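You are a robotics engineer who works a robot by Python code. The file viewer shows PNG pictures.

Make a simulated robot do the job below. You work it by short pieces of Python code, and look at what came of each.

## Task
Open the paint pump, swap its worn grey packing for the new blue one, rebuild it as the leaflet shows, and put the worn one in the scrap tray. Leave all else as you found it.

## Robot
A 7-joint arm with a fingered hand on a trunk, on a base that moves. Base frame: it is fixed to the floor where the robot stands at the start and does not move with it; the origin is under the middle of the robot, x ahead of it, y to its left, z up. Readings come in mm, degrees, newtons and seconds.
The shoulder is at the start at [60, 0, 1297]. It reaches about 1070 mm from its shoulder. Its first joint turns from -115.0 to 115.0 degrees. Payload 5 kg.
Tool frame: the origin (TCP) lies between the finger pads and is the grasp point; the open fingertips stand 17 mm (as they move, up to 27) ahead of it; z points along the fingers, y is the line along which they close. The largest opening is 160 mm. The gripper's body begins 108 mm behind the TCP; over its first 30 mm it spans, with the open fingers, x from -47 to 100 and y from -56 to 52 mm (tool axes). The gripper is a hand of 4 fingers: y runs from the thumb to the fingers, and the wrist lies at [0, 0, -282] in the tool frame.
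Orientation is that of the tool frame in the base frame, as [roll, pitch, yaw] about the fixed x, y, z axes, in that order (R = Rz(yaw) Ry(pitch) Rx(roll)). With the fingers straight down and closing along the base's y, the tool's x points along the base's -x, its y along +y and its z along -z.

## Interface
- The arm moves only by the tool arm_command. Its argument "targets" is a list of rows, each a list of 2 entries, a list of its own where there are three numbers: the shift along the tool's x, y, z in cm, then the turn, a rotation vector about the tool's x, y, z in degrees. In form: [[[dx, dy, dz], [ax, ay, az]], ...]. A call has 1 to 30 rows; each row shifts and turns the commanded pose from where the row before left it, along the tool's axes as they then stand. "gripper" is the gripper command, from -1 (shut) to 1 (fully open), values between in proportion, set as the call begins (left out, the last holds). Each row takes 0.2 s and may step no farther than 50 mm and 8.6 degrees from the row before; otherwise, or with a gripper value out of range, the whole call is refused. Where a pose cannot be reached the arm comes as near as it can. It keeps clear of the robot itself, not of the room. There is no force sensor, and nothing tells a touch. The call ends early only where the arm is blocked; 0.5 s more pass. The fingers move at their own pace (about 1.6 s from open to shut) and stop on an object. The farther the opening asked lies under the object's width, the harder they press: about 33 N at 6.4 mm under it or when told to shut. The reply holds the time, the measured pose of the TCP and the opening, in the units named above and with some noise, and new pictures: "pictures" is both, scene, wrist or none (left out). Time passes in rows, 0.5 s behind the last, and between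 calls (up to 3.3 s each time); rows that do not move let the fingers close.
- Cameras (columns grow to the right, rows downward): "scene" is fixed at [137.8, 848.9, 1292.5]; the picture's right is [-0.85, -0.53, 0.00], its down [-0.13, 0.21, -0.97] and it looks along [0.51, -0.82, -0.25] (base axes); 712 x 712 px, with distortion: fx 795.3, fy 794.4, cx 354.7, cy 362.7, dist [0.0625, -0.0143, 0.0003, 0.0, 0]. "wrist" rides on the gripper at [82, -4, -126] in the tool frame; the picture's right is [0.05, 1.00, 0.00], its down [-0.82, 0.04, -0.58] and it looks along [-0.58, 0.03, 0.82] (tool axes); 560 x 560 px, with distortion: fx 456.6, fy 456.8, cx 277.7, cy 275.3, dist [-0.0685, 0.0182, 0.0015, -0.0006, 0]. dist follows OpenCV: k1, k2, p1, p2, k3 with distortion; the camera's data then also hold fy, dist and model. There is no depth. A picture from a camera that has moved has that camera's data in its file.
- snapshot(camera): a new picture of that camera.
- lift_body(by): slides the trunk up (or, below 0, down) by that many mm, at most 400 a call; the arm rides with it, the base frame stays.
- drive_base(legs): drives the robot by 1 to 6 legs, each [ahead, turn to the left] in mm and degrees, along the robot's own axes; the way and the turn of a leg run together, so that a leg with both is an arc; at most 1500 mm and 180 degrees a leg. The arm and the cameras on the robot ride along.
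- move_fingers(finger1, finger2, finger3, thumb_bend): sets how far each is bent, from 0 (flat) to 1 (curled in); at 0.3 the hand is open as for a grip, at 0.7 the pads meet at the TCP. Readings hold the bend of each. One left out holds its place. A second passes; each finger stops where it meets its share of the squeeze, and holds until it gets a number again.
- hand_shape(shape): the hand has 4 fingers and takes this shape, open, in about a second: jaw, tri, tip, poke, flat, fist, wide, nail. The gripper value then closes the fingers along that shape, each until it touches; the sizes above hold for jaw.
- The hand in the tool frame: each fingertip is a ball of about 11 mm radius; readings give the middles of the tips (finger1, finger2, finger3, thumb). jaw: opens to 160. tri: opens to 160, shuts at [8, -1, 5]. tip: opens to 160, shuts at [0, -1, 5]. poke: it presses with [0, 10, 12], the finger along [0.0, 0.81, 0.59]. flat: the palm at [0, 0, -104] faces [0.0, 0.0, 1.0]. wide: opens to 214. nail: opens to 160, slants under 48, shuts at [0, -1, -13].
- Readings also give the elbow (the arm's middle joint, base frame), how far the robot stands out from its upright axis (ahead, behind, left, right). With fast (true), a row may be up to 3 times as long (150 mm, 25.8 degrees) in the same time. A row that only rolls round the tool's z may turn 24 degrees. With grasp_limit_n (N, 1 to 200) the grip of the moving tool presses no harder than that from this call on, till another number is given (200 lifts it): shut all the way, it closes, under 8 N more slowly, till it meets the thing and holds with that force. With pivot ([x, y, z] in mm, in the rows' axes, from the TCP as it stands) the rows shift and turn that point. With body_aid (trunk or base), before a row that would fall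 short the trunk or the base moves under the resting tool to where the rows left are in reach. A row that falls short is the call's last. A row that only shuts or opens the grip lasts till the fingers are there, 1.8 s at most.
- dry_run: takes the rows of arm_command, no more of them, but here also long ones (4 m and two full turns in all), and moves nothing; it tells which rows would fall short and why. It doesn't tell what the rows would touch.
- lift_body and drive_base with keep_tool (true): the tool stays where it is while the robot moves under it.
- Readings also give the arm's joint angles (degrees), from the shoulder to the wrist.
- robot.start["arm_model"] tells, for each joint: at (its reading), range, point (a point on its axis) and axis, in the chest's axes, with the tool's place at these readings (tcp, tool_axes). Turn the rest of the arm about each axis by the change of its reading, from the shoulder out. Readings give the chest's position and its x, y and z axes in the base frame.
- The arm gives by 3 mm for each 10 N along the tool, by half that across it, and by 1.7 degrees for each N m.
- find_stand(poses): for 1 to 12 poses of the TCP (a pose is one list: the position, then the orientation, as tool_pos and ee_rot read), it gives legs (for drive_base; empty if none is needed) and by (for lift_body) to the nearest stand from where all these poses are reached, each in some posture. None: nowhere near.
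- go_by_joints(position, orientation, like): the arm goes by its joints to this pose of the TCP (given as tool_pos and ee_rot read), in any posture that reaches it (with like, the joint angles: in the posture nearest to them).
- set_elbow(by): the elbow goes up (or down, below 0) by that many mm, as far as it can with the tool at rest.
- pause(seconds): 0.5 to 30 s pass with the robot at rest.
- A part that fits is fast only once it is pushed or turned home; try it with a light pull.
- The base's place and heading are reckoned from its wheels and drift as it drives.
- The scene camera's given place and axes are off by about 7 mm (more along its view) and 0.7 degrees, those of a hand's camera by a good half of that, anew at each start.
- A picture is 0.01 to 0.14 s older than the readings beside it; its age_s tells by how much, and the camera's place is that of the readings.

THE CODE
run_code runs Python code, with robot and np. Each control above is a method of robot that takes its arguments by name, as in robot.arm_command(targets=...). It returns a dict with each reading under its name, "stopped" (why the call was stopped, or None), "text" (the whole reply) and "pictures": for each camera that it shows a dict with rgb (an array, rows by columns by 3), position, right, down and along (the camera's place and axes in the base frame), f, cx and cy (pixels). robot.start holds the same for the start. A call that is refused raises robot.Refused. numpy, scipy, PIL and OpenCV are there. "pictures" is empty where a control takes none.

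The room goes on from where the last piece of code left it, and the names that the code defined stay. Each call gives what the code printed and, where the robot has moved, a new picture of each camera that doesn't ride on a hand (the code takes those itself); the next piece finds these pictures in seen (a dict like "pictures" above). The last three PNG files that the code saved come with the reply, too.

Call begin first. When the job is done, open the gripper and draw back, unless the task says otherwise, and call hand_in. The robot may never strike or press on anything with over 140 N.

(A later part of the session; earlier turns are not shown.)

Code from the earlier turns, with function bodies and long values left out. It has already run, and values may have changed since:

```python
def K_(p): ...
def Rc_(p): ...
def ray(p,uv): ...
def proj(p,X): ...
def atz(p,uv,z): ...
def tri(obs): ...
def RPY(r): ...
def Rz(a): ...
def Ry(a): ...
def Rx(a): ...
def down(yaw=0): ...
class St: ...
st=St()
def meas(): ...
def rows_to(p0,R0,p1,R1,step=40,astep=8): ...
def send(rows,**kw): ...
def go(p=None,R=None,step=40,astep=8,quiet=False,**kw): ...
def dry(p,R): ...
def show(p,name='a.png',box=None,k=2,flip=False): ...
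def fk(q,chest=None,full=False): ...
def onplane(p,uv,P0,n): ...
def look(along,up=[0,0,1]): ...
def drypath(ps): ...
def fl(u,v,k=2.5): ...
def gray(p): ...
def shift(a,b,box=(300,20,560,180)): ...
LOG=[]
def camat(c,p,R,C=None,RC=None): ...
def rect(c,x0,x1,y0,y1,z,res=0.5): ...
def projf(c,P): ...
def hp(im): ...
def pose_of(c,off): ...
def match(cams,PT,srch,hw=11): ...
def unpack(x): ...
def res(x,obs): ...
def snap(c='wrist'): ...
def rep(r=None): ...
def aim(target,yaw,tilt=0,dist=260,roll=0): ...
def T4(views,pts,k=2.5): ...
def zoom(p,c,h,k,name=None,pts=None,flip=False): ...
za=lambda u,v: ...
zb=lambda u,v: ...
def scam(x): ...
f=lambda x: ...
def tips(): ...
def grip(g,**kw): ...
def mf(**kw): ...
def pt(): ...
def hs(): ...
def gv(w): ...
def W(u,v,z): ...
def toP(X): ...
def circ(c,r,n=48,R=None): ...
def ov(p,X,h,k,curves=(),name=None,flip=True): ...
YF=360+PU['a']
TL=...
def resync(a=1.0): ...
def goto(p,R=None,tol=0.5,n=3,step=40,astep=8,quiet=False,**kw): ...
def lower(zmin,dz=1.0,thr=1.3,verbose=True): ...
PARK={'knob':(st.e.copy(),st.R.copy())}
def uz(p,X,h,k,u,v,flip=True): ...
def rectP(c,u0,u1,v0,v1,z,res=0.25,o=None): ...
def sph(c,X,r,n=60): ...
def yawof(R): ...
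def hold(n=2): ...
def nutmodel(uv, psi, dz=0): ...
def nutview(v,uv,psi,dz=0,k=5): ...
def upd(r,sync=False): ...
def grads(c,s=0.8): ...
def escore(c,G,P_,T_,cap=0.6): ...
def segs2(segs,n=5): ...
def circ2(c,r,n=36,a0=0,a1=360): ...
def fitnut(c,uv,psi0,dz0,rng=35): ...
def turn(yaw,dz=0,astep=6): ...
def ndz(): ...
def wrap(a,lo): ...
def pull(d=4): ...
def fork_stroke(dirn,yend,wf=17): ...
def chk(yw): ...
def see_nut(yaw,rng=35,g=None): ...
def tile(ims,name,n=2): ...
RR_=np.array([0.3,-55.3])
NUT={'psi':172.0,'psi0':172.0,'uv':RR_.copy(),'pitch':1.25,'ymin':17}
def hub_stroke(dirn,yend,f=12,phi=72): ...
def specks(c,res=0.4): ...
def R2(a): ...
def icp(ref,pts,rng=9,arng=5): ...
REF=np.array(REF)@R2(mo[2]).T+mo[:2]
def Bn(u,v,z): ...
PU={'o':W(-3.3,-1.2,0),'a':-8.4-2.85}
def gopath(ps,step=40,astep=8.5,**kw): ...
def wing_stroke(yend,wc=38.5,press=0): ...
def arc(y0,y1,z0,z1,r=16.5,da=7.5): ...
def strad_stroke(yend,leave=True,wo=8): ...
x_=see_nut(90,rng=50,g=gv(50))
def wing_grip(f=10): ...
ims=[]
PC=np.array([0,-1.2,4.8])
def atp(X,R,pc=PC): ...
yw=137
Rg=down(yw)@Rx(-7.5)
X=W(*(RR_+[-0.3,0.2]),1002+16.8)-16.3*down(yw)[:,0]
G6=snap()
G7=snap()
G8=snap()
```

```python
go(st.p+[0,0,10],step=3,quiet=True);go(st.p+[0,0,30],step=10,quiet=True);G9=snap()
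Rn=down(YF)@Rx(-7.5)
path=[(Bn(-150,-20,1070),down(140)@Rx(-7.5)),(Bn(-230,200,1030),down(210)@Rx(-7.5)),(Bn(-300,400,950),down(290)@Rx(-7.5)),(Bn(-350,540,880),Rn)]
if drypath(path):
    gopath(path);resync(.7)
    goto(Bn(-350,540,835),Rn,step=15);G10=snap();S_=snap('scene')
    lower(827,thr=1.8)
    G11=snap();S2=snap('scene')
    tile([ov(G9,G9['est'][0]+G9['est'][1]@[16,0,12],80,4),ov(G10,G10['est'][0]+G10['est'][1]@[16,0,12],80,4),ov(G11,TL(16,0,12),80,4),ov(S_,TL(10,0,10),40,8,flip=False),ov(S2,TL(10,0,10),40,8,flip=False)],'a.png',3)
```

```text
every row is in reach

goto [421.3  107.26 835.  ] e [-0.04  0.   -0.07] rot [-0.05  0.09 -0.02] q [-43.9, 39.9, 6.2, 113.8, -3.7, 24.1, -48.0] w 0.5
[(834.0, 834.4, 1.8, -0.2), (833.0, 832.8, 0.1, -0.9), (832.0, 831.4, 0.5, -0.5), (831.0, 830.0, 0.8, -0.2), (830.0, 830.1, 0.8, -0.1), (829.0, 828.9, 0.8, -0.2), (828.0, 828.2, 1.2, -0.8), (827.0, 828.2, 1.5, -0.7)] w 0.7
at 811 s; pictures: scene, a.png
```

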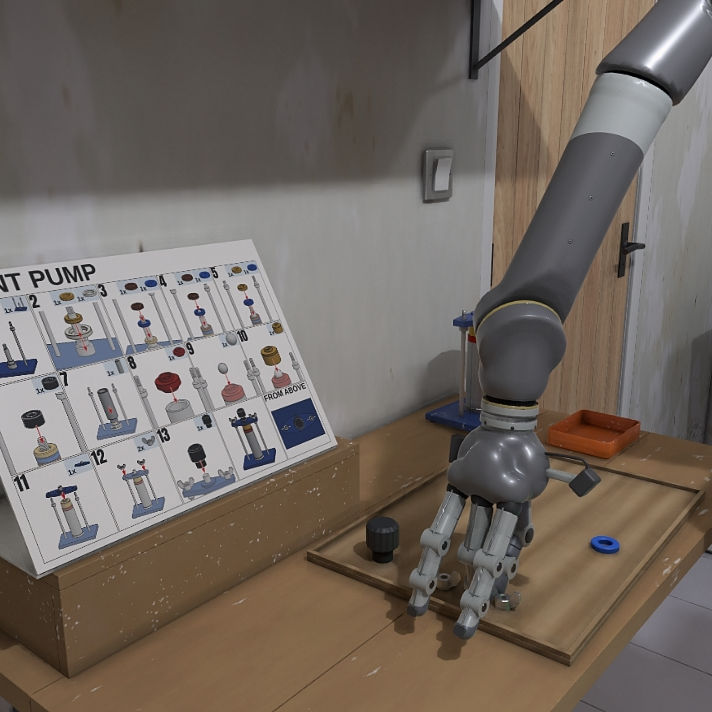

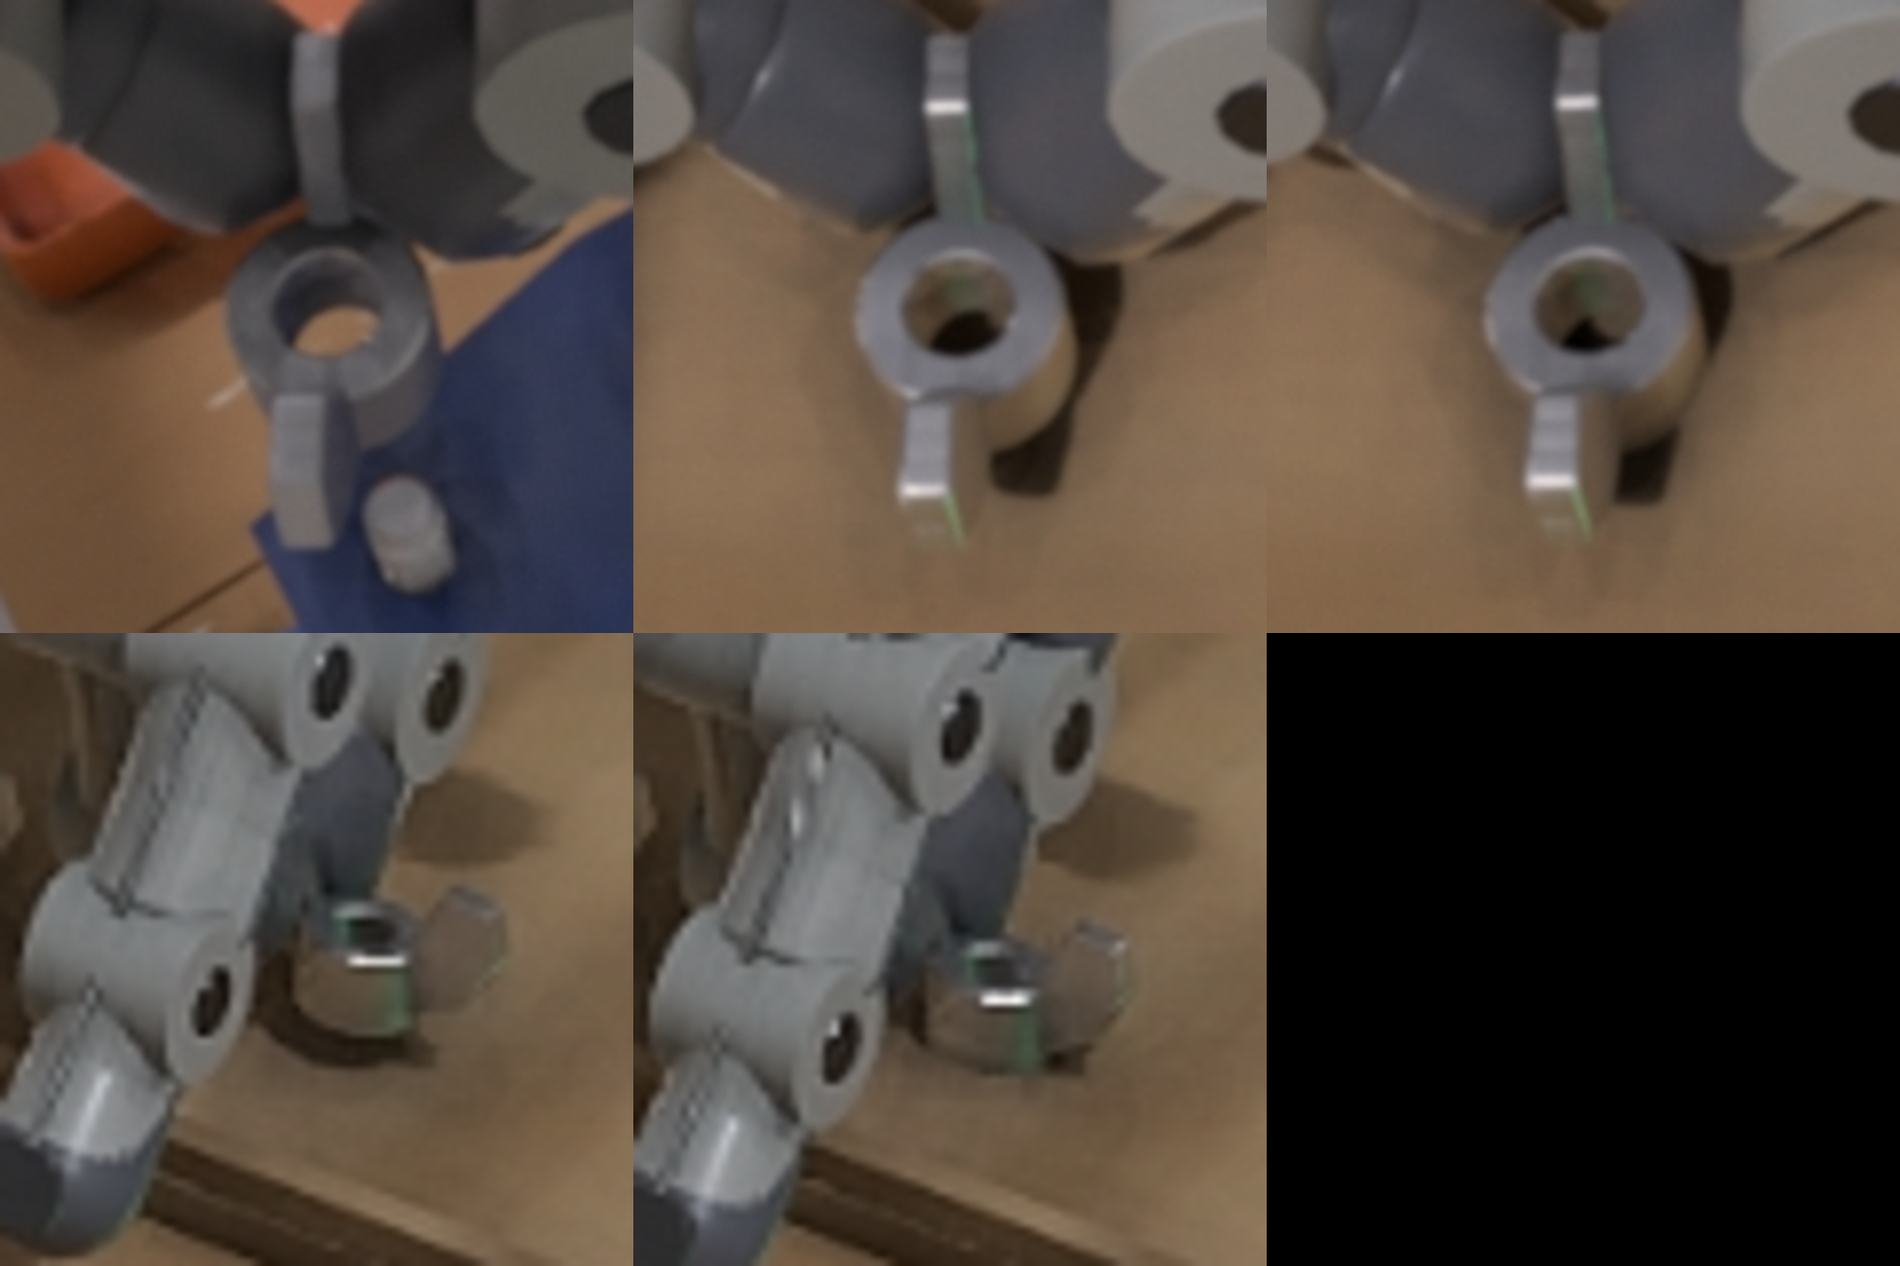

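```python
go(st.p+[0,0,-0.7],quiet=True);grip(gv(18))
PARK['nutR']=(st.e.copy(),st.R.copy())
go(st.p+[0,0,45],step=10,quiet=True);G13=snap();grip(gv(30),grasp_limit_n=200)
YF=360+PU['a']
path=[(Bn(-330,400,980),down(YF)),(W(-200,50,1060),down(YF)),(W(-110,0,1050),down(YF)@Ry(-20))]
YV=[]
if drypath(path):
    gopath(path);resync(.7);goto(*path[-1],n=1);YV.append(snap())
    goto(W(0,0,1055),down(YF),n=1);YV.append(snap())
    goto(W(0,0,1055),down(YF+35),n=1);YV.append(snap())
    for v in YV: print(icp(REF,specks(v),3,1.5))
    cv=[circ(W(0,0,1018),7.5,36),circ(W(0,0,1001),7.5,36),circ(W(0,0,1001),20),circ(W(0,55,1012.6),3.2,16),circ(W(0,-55,1012.6),3.2,16)]
    tile([ov(v,W(0,0,1005),160,3,cv) for v in YV]+[ov(G13,PARK['nutR'][0],160,3)],'a.png')
```

```text
every row is in reach

goto [ 576.82 -457.83 1050.  ] e [ 0.74  0.05 -0.74] rot [ 0.02 -0.25  0.11] q [4.0, 15.3, -14.0, 115.8, 6.9, 35.3, -123.8] w 29.5
goto [ 684.71 -479.29 1055.  ] e [-0.73  0.88 -0.28] rot [-0.08 -0.18  0.31] q [3.9, 41.6, -14.8, 70.6, -12.9, 81.6, -127.8] w 29.5
goto [ 684.71 -479.29 1055.  ] e [0.06 1.32 0.25] rot [ 0.06 -0.11  0.25] q [7.8, 41.2, -8.2, 70.3, -17.4, 81.4, -160.0] w 29.5
(array([0.5 , 0.14, 0.06]), 48)
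(array([-0.86, -0.31, -0.  ]), 44)
(array([-0.85,  0.47,  0.03]), 25)
at 824 s; pictures: scene, a.png
```

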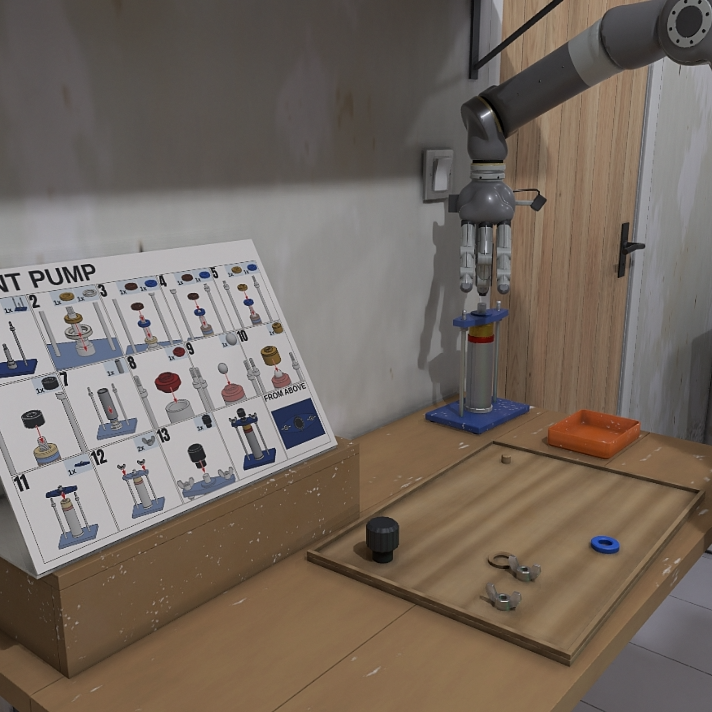

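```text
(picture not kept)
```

```python
S_=snap('scene')
zoom(S_,(480,570),110,6,'a.png')
print(atz(S_,(525,576),812),atz(S_,(503,600),812),PARK['nutL'][0],PARK['nutR'][0])
show(G13,'b.png',k=2,flip=True)
for t,d_,p_ in LOG[-22:]: print(t,p_)
```

```text
[404.68  45.07 812.  ] [408.01 105.75 812.  ] [496.18 103.26 828.89] [423.16 108.21 828.8 ]
805.6 [416.79 105.67 878.55]
806.6 [420.24 106.85 835.17]
807.1 [420.94 107.55 834.85]
807.6 [423.27 107.11 834.4 ]
808.1 [421.26 106.46 832.83]
808.7 [421.48 106.66 831.45]
809.2 [422.01 107.06 830.15]
809.5 [422.05 107.1  830.23]
809.9 [422.22 107.26 828.81]
810.4 [422.41 106.33 827.99]
810.7 [422.8  106.56 828.07]
811.1 [423.11 105.43 827.25]
812.6 [423.25 108.01 828.81]
814.1 [421.59 106.85 870.56]
814.7 [421.96 107.29 870.16]
818.9 [ 579.52 -457.48 1051.32]
819.4 [ 577.83 -457.96 1050.82]
819.8 [ 577.36 -457.51 1049.29]
820.9 [ 685.72 -480.25 1055.53]
821.6 [ 683.81 -478.11 1054.53]
822.9 [ 684.9  -479.22 1053.6 ]
823.6 [ 684.73 -477.76 1055.17]
at 824 s; pictures: a.png, b.png
```

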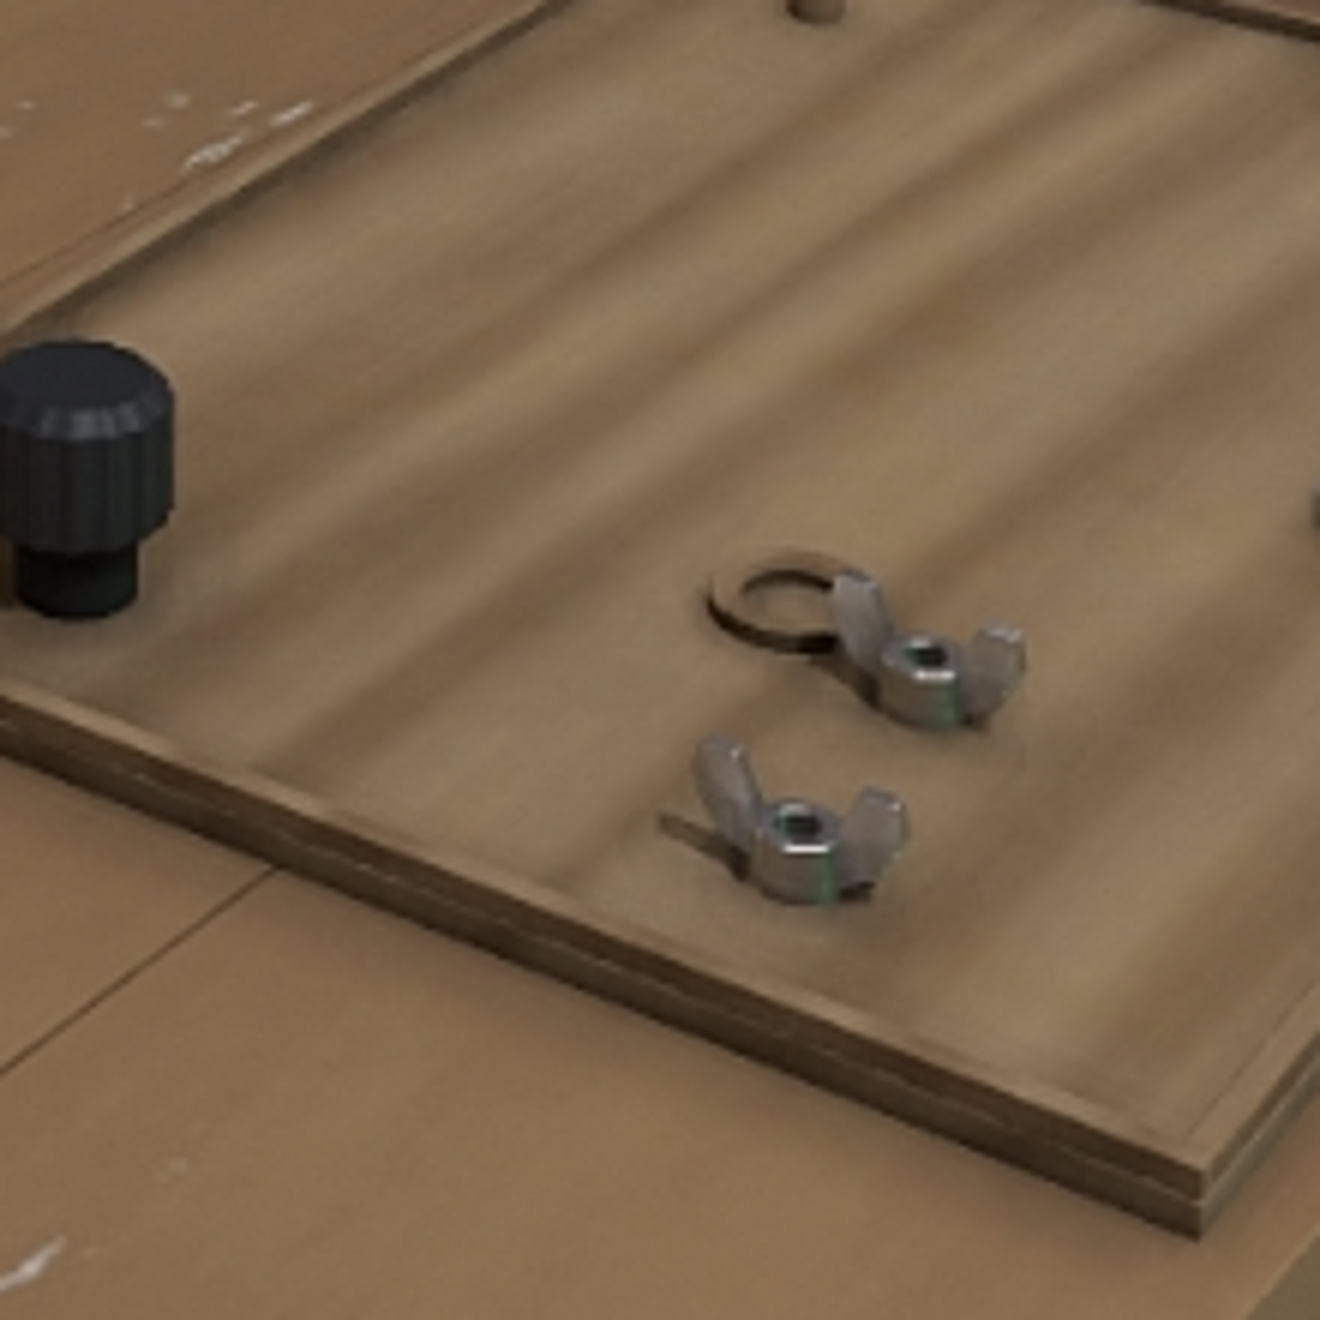

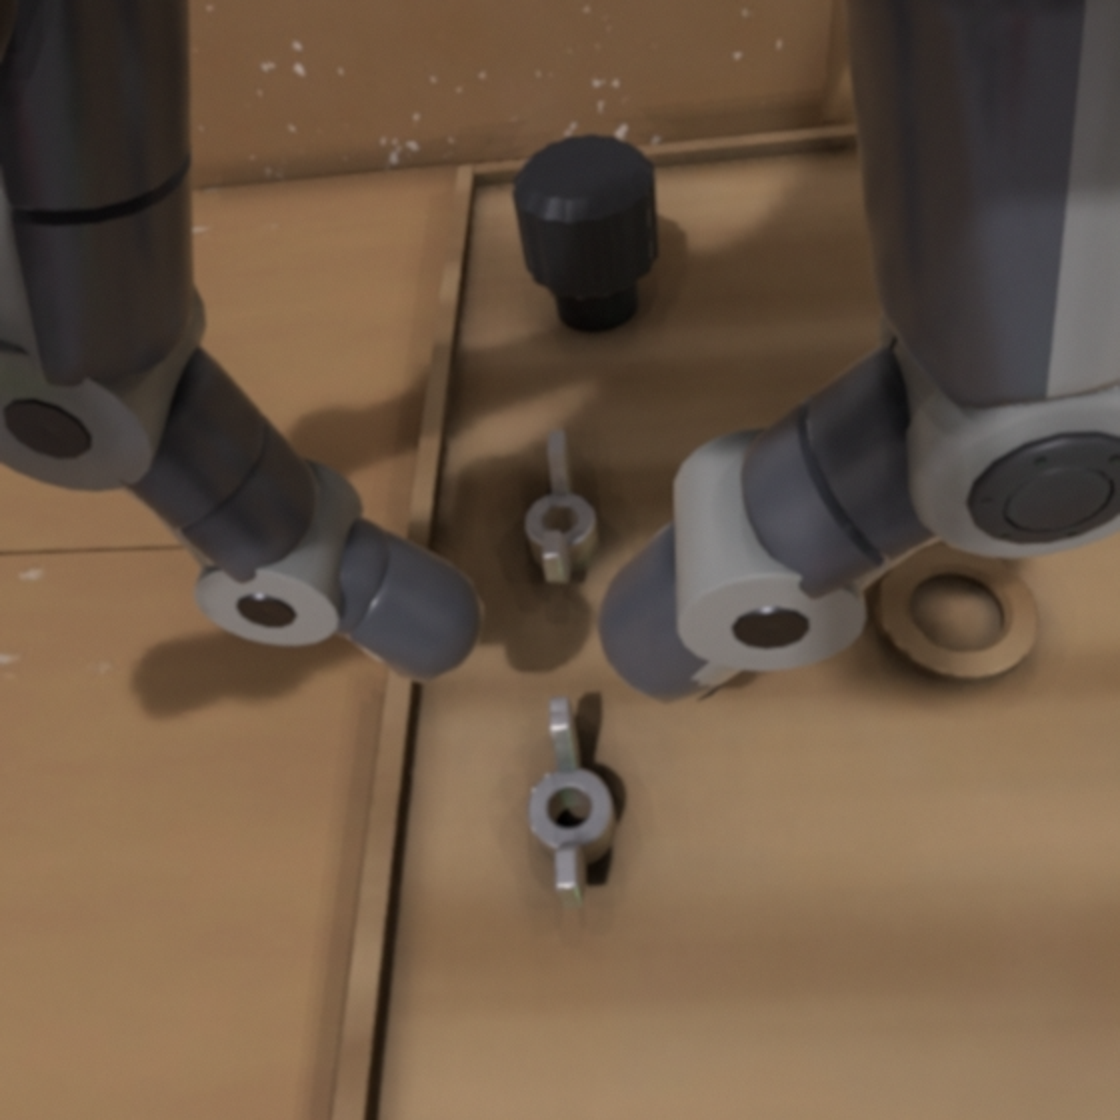

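```python
Ry_=down(YF)@Rx(-4)
PC2=np.array([0,-0.6,4.9])
grip(gv(26));goto(atp(W(0,0,1045),Ry_,PC2),Ry_,n=1,quiet=True)
goto(atp(W(-0.2,0,1014.9),Ry_,PC2),step=8,tol=.4);Y0=snap()
grip(-1,grasp_limit_n=25);hold(3);pt();rep();Y1=snap()
go(st.p+[0,0,5],step=1.5);Y2=snap();upd(robot.pause(seconds=3));Y3=snap();pt();S_=snap('scene')
tile([ov(v,v['est'][0]+v['est'][1]@[0,0,12],150,2) for v in(Y0,Y1,Y2,Y3)]+[zoom(S_,(482,320),50,6)],'a.png',3)
```

```text
trunk z 1176.6 -> 1178.0
goto [ 684.57 -479.   1019.83] e [ 1.14 -0.16  0.92] rot [-0.34 -0.29  0.15] q [6.7, 43.9, -12.8, 71.7, -8.3, 78.1, -129.3] w 25.5
11.3 tip [0.21, 0.68, 0.25, 0.67] [[30.0, 102.9, 2.2], [-0.5, 14.8, 5.5], [-30.2, 96.3, 4.0], [-0.4, -17.7, 3.9]]
t 830.6 est [ 685.09 -478.77 1020.  ] err [0.52 0.23 0.17] [-0.64 -0.13  0.13] w 11.3 q [6.4, 43.9, -13.0, 71.8, -8.5, 78.0, -129.0] elbz 1427.1 
t 831.8 est [ 684.34 -478.07 1024.45] err [-0.23  0.93 -0.38] [-0.31 -0.21  0.21] w 10.7 q [6.6, 43.6, -12.8, 71.7, -8.6, 78.6, -129.4] elbz 1430.7 
10.7 tip [0.27, 0.69, 0.27, 0.67] [[30.1, 94.4, 5.7], [0.2, 14.6, 6.6], [-30.7, 94.9, 3.7], [0.4, -19.2, 3.7]]
at 835 s; pictures: scene, a.png
```

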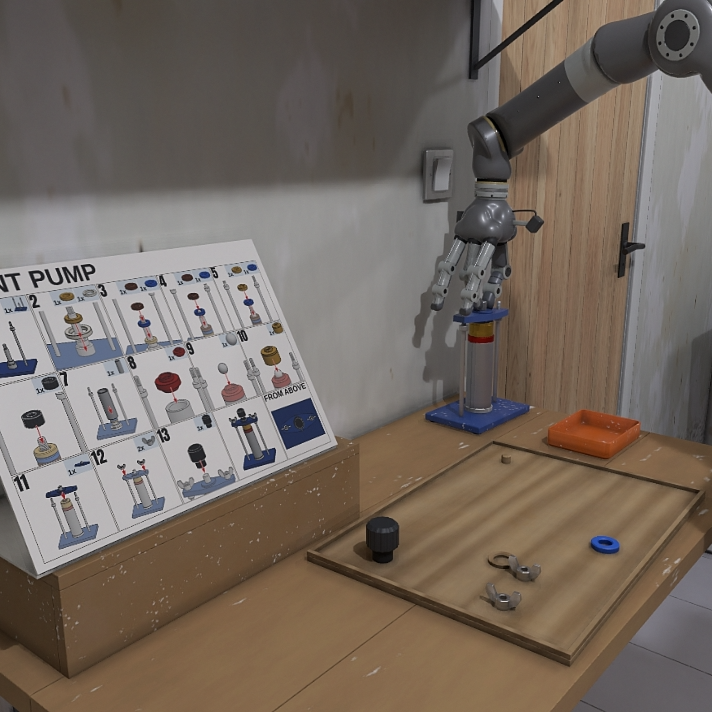

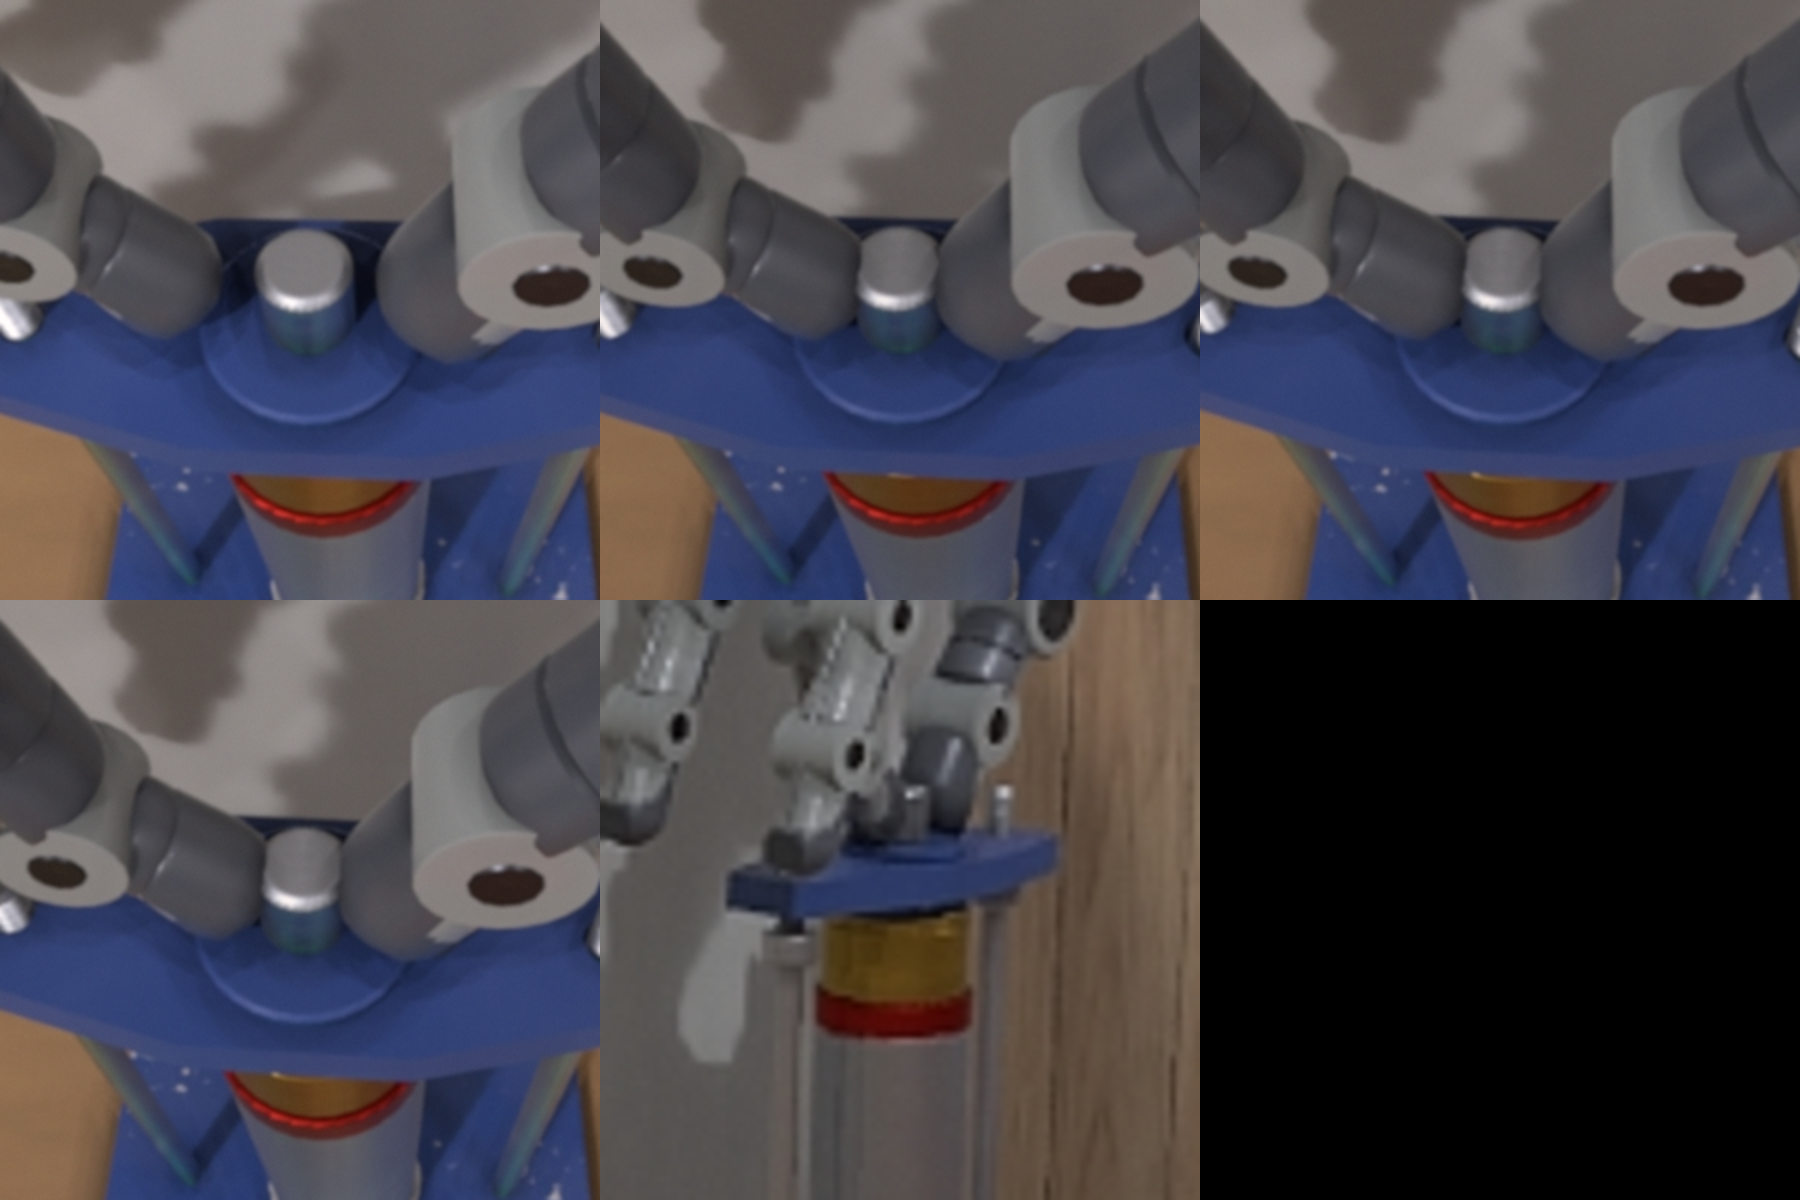

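```python
go(st.p+[0,0,12],step=2);go(st.p+[0,0,28],step=5);Y4=snap();S_=snap('scene')
tile([ov(Y4,TL(0,0,12),200,2),zoom(S_,(482,315),50,8)],'a.png')
```

```text
t 836.5 est [ 685.16 -478.64 1035.55] err [ 0.59  0.36 -1.28] [-0.26 -0.23  0.14] w 10.7 q [6.7, 43.1, -12.8, 70.8, -9.4, 80.3, -129.7] elbz 1430.1 
t 838.1 est [ 685.26 -478.8  1064.64] err [ 0.69  0.2  -0.19] [-0.29 -0.28  0.12] w 10.7 q [5.9, 41.8, -14.5, 68.9, -10.3, 84.5, -131.4] elbz 1437.8
at 838 s; pictures: scene, a.png
```

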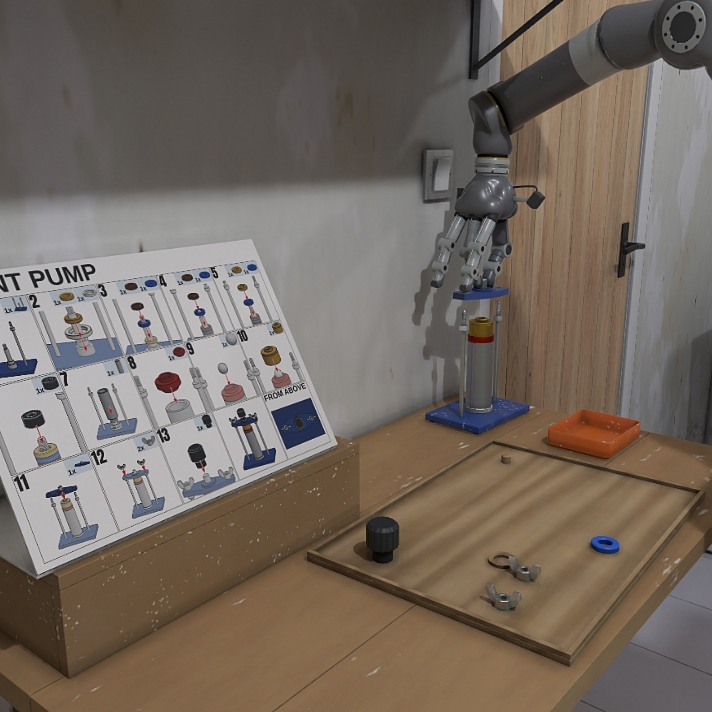

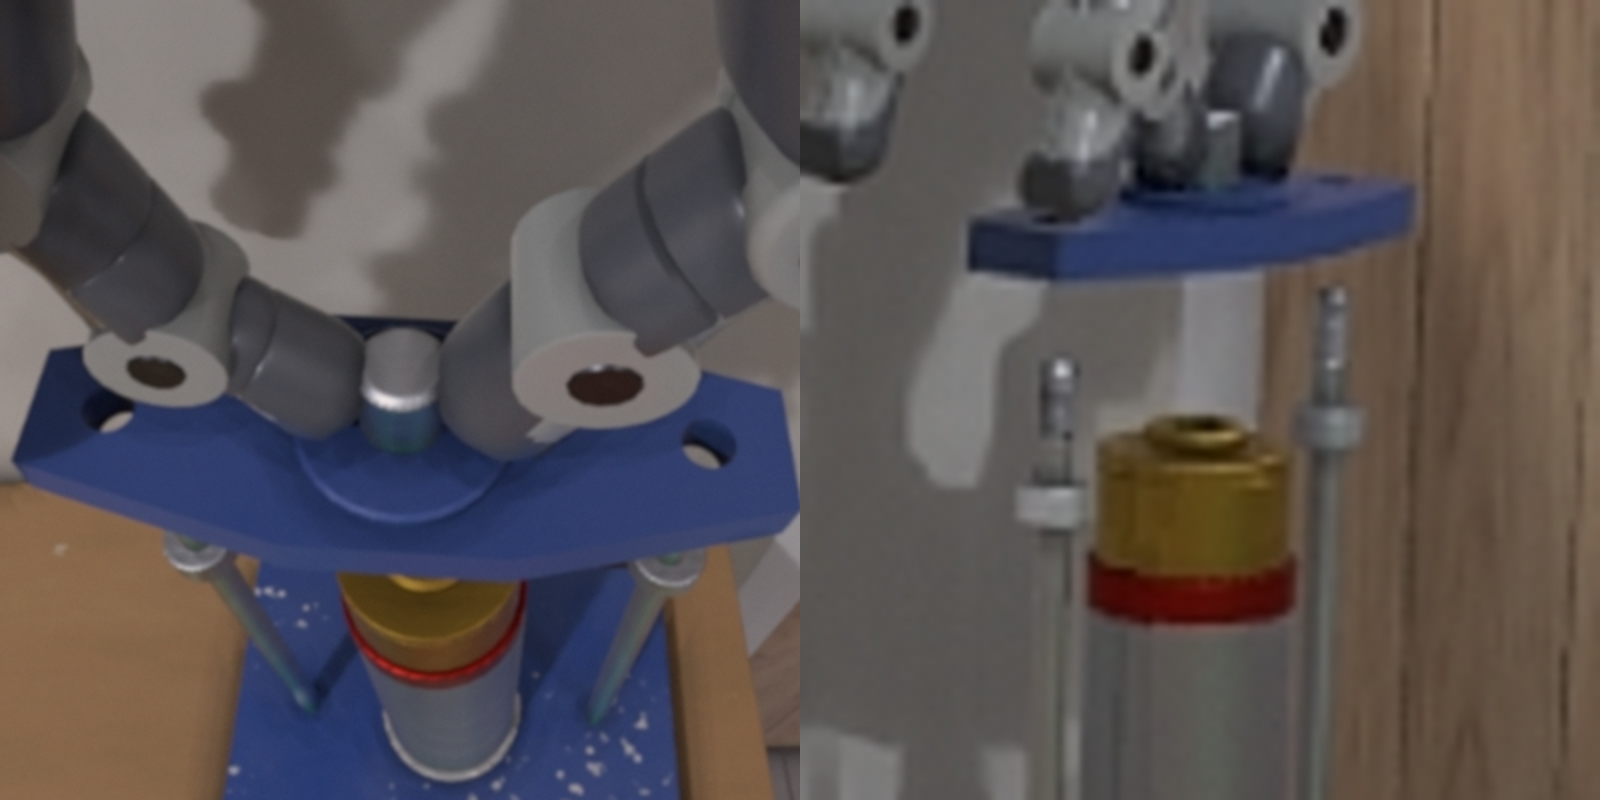

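```python
import inspect
print(st.p, st.e)
print(PARK)
print(Bn(-350,0,800), Bn(0,0,800), Bn(0,100,800))
print(PC,PC2)
S=snap('scene'); Wv=snap('wrist')
from PIL import Image
Image.fromarray(np.hstack([S['rgb'][:560,:560]*0+S['rgb'][100:660,100:660],Wv['rgb']])).save('a.png')
```

```text
[ 684.57 -479.   1064.83] [ 685.26 -478.8  1064.64]
{'knob': (array([569.87,  85.82, 848.49]), array([[-0.99,  0.15,  0.  ],
       [ 0.15,  0.99,  0.  ],
       [ 0.  ,  0.  , -1.  ]])), 'nutL': (array([496.18, 103.26, 828.89]), array([[-0.99,  0.14,  0.02],
       [ 0.15,  0.98,  0.13],
       [ 0.  ,  0.13, -0.99]])), 'nutR': (array([423.16, 108.21, 828.8 ]), array([[-0.99,  0.14,  0.02],
       [ 0.15,  0.98,  0.13],
       [ 0.  ,  0.13, -0.99]]))}
[ 342.42 -426.95  800.  ] [ 688.66 -478.08  800.  ] [ 703.27 -379.15  800.  ]
[ 0.  -1.2  4.8] [ 0.  -0.6  4.9]
at 838 s; pictures: a.png
```

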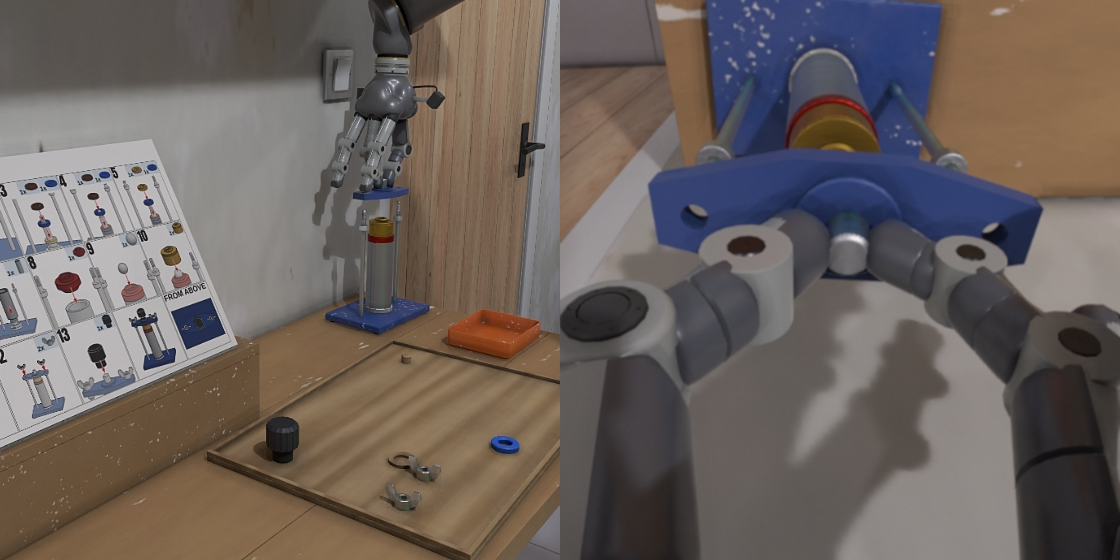

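```python
R0=st.R.copy()
p1=st.p+np.array([0,0,15.])
tgt=Bn(-350,0,900)
print(drypath([(p1,R0),(Bn(-120,0,1080),R0),(Bn(-350,0,1000),R0),(tgt,R0)]))
gopath([(p1,R0),(Bn(-120,0,1080),R0),(Bn(-350,0,1000),R0),(tgt,R0)],step=25)
rep()
V=snap('wrist'); S=snap('scene')
Image.fromarray(np.hstack([S['rgb'][100:660,152:712],V['rgb']])).save('a.png')
```

```text
every row is in reach

True
t 842.6 est [ 343.04 -427.3   899.2 ] err [ 0.62 -0.35 -0.8 ] [-0.22 -0.04  0.15] w 10.7 q [12.6, 19.0, -15.2, 140.4, 14.1, 27.9, -139.2] elbz 1527.9
at 843 s; pictures: scene, a.png
```

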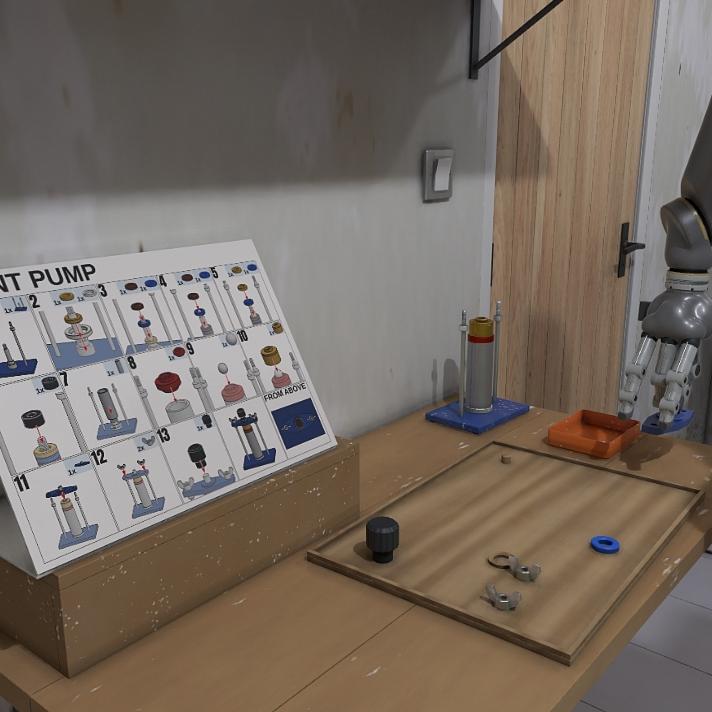

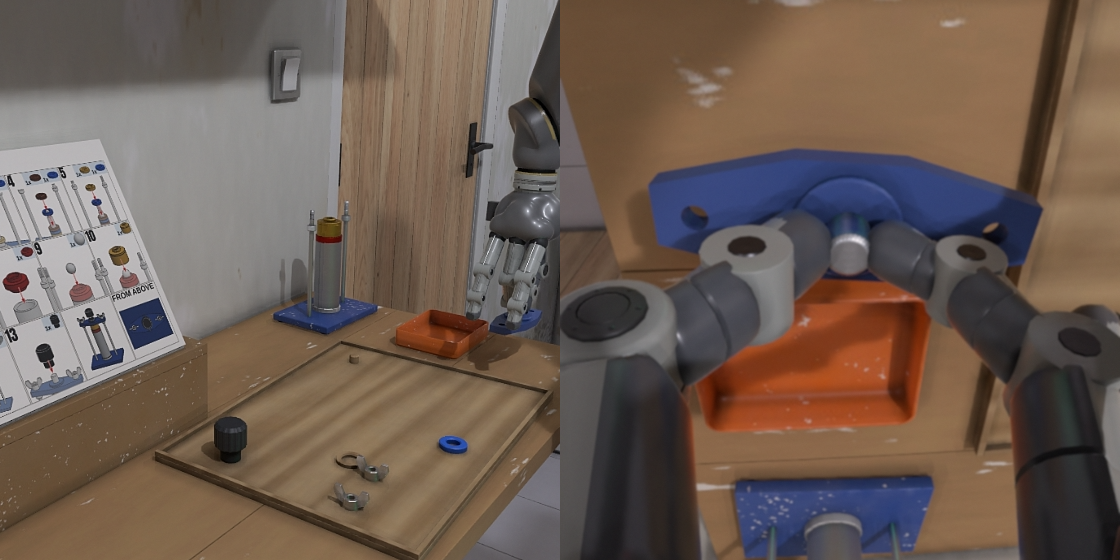

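```python
goto(Bn(-350,0,840),R0,step=20)
lower(830,dz=1.0,thr=1.6)
V=snap('wrist'); Image.fromarray(V['rgb']).save('a.png')
rep()
```

```text
goto [ 342.42 -426.95  840.  ] e [-0.4  -0.29  0.42] rot [-0.21 -0.15  0.11] q [20.7, 28.7, -6.6, 139.9, 23.9, 16.7, -143.6] w 10.7
[(839.0, 839.9, -0.4, 0.5), (838.0, 838.5, -0.5, 0.9), (837.0, 837.6, -0.4, 0.0), (836.0, 836.3, -0.3, -0.6), (835.0, 836.1, -0.9, -0.4), (834.0, 834.7, -2.1, -0.7), (833.0, 834.4, -1.0, -0.1), (832.0, 833.9, -0.3, -0.6), (831.0, 833.8, 0.0, -0.6)] w 10.4
t 849.2 est [ 342.46 -427.5   833.85] err [ 0.04 -0.56  2.85] [-0.68 -0.1   0.1 ] w 10.4 q [20.9, 29.8, -6.0, 139.8, 24.6, 15.1, -143.2] elbz 1493.5
at 849 s; pictures: scene, a.png
```

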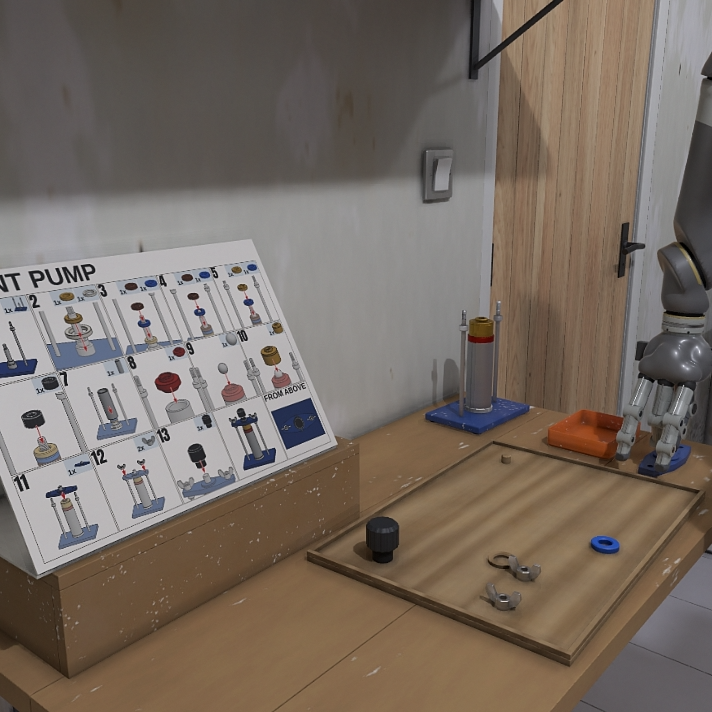

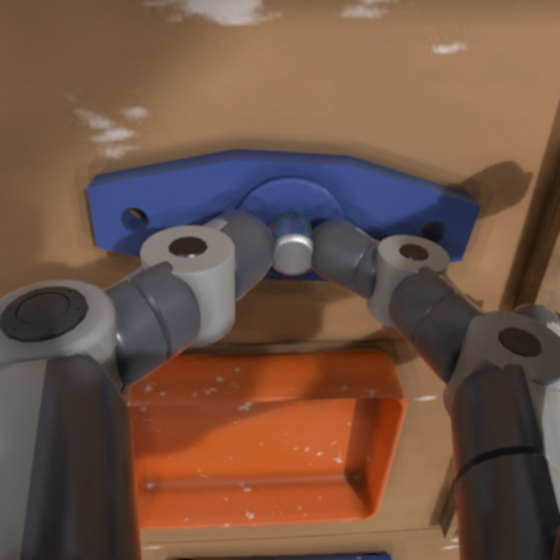

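```python
go(Bn(-350,0,833.6),R0,quiet=True)
V_yoke_held=snap('wrist')
PARK['yoke']=(st.e.copy(),R0.copy())
grip(gv(40)); hold(2); rep()
V1=snap('wrist')
go(st.p+np.array([0,0,70]),R0,step=15)
V2=snap('wrist')
tile([Image.fromarray(V1['rgb']),Image.fromarray(V2['rgb'])],'a.png',2)
```

```text
t 851.7 est [ 342.37 -426.57  833.97] err [-0.04  0.38  0.37] [-0.16 -0.15  0.17] w 39.4 q [21.6, 29.8, -5.5, 139.7, 24.6, 15.5, -143.7] elbz 1491.2 
t 853.2 est [ 341.61 -426.56  904.63] err [-0.81  0.38  1.03] [-0.15 -0.17  0.23] w 39.4 q [12.0, 17.8, -15.9, 140.8, 13.3, 28.6, -139.0] elbz 1532.8
at 853 s; pictures: scene, a.png
```

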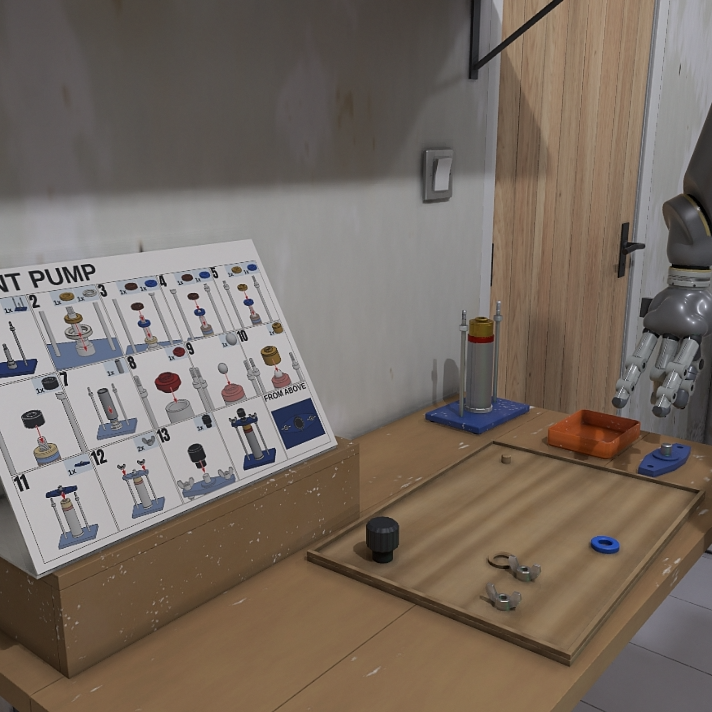

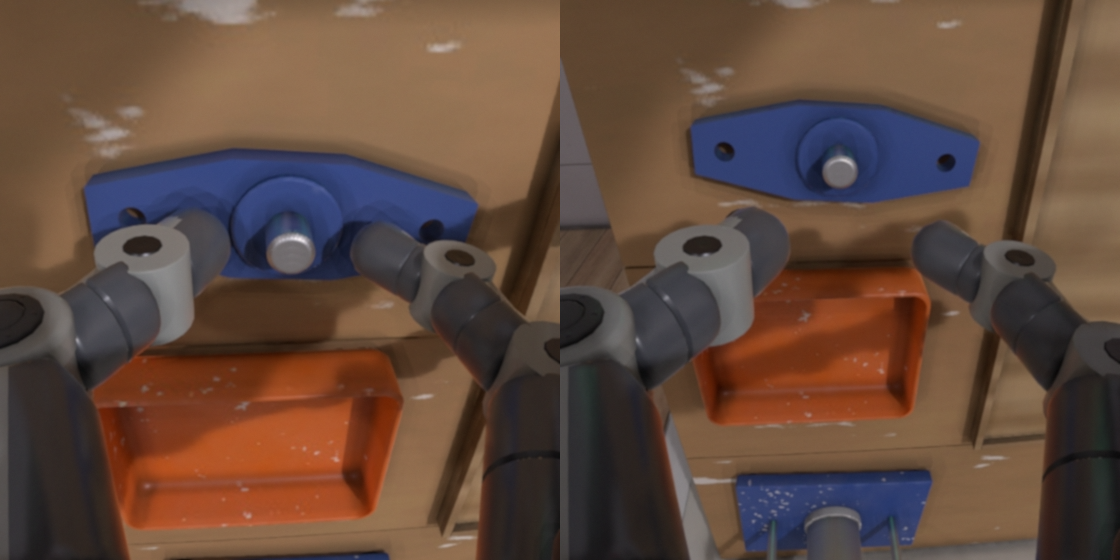

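```python
grip(gv(110))
p,R=aim(W(0,0,975),YF,tilt=0,dist=230)
print(p,R)
go(Bn(-300,0,1060),down(YF))
goto(p,R)
Va=snap('wrist')
p2,R2=aim(W(0,0,965),YF,tilt=-35,dist=230)
print(p2,toP(p2))
Image.fromarray(Va['rgb']).resize((1120,1120),Image.BICUBIC).save('a.png')
```

```text
[ 635.23 -467.73 1037.53] [[-0.98  0.2   0.  ]
 [ 0.2   0.98  0.  ]
 [ 0.    0.   -1.  ]]
t 855.8 est [ 391.87 -433.9  1060.39] err [-0.01  0.35  0.39] [0.   0.03 0.24] w 107.9 q [1.6, 1.7, -19.7, 128.1, -15.0, 58.8, -123.0] elbz 1563.1 
trunk z 1177.8 -> 1175.3
goto [ 635.23 -467.73 1037.53] e [-0.15 -0.43 -0.27] rot [-0.06 -0.16  0.2 ] q [2.3, 35.1, -16.0, 84.5, -9.8, 72.6, -126.1] w 107.9
[ 609.07 -462.52  987.09] [-77.46   1.69 987.09]
at 859 s; pictures: scene, a.png
```

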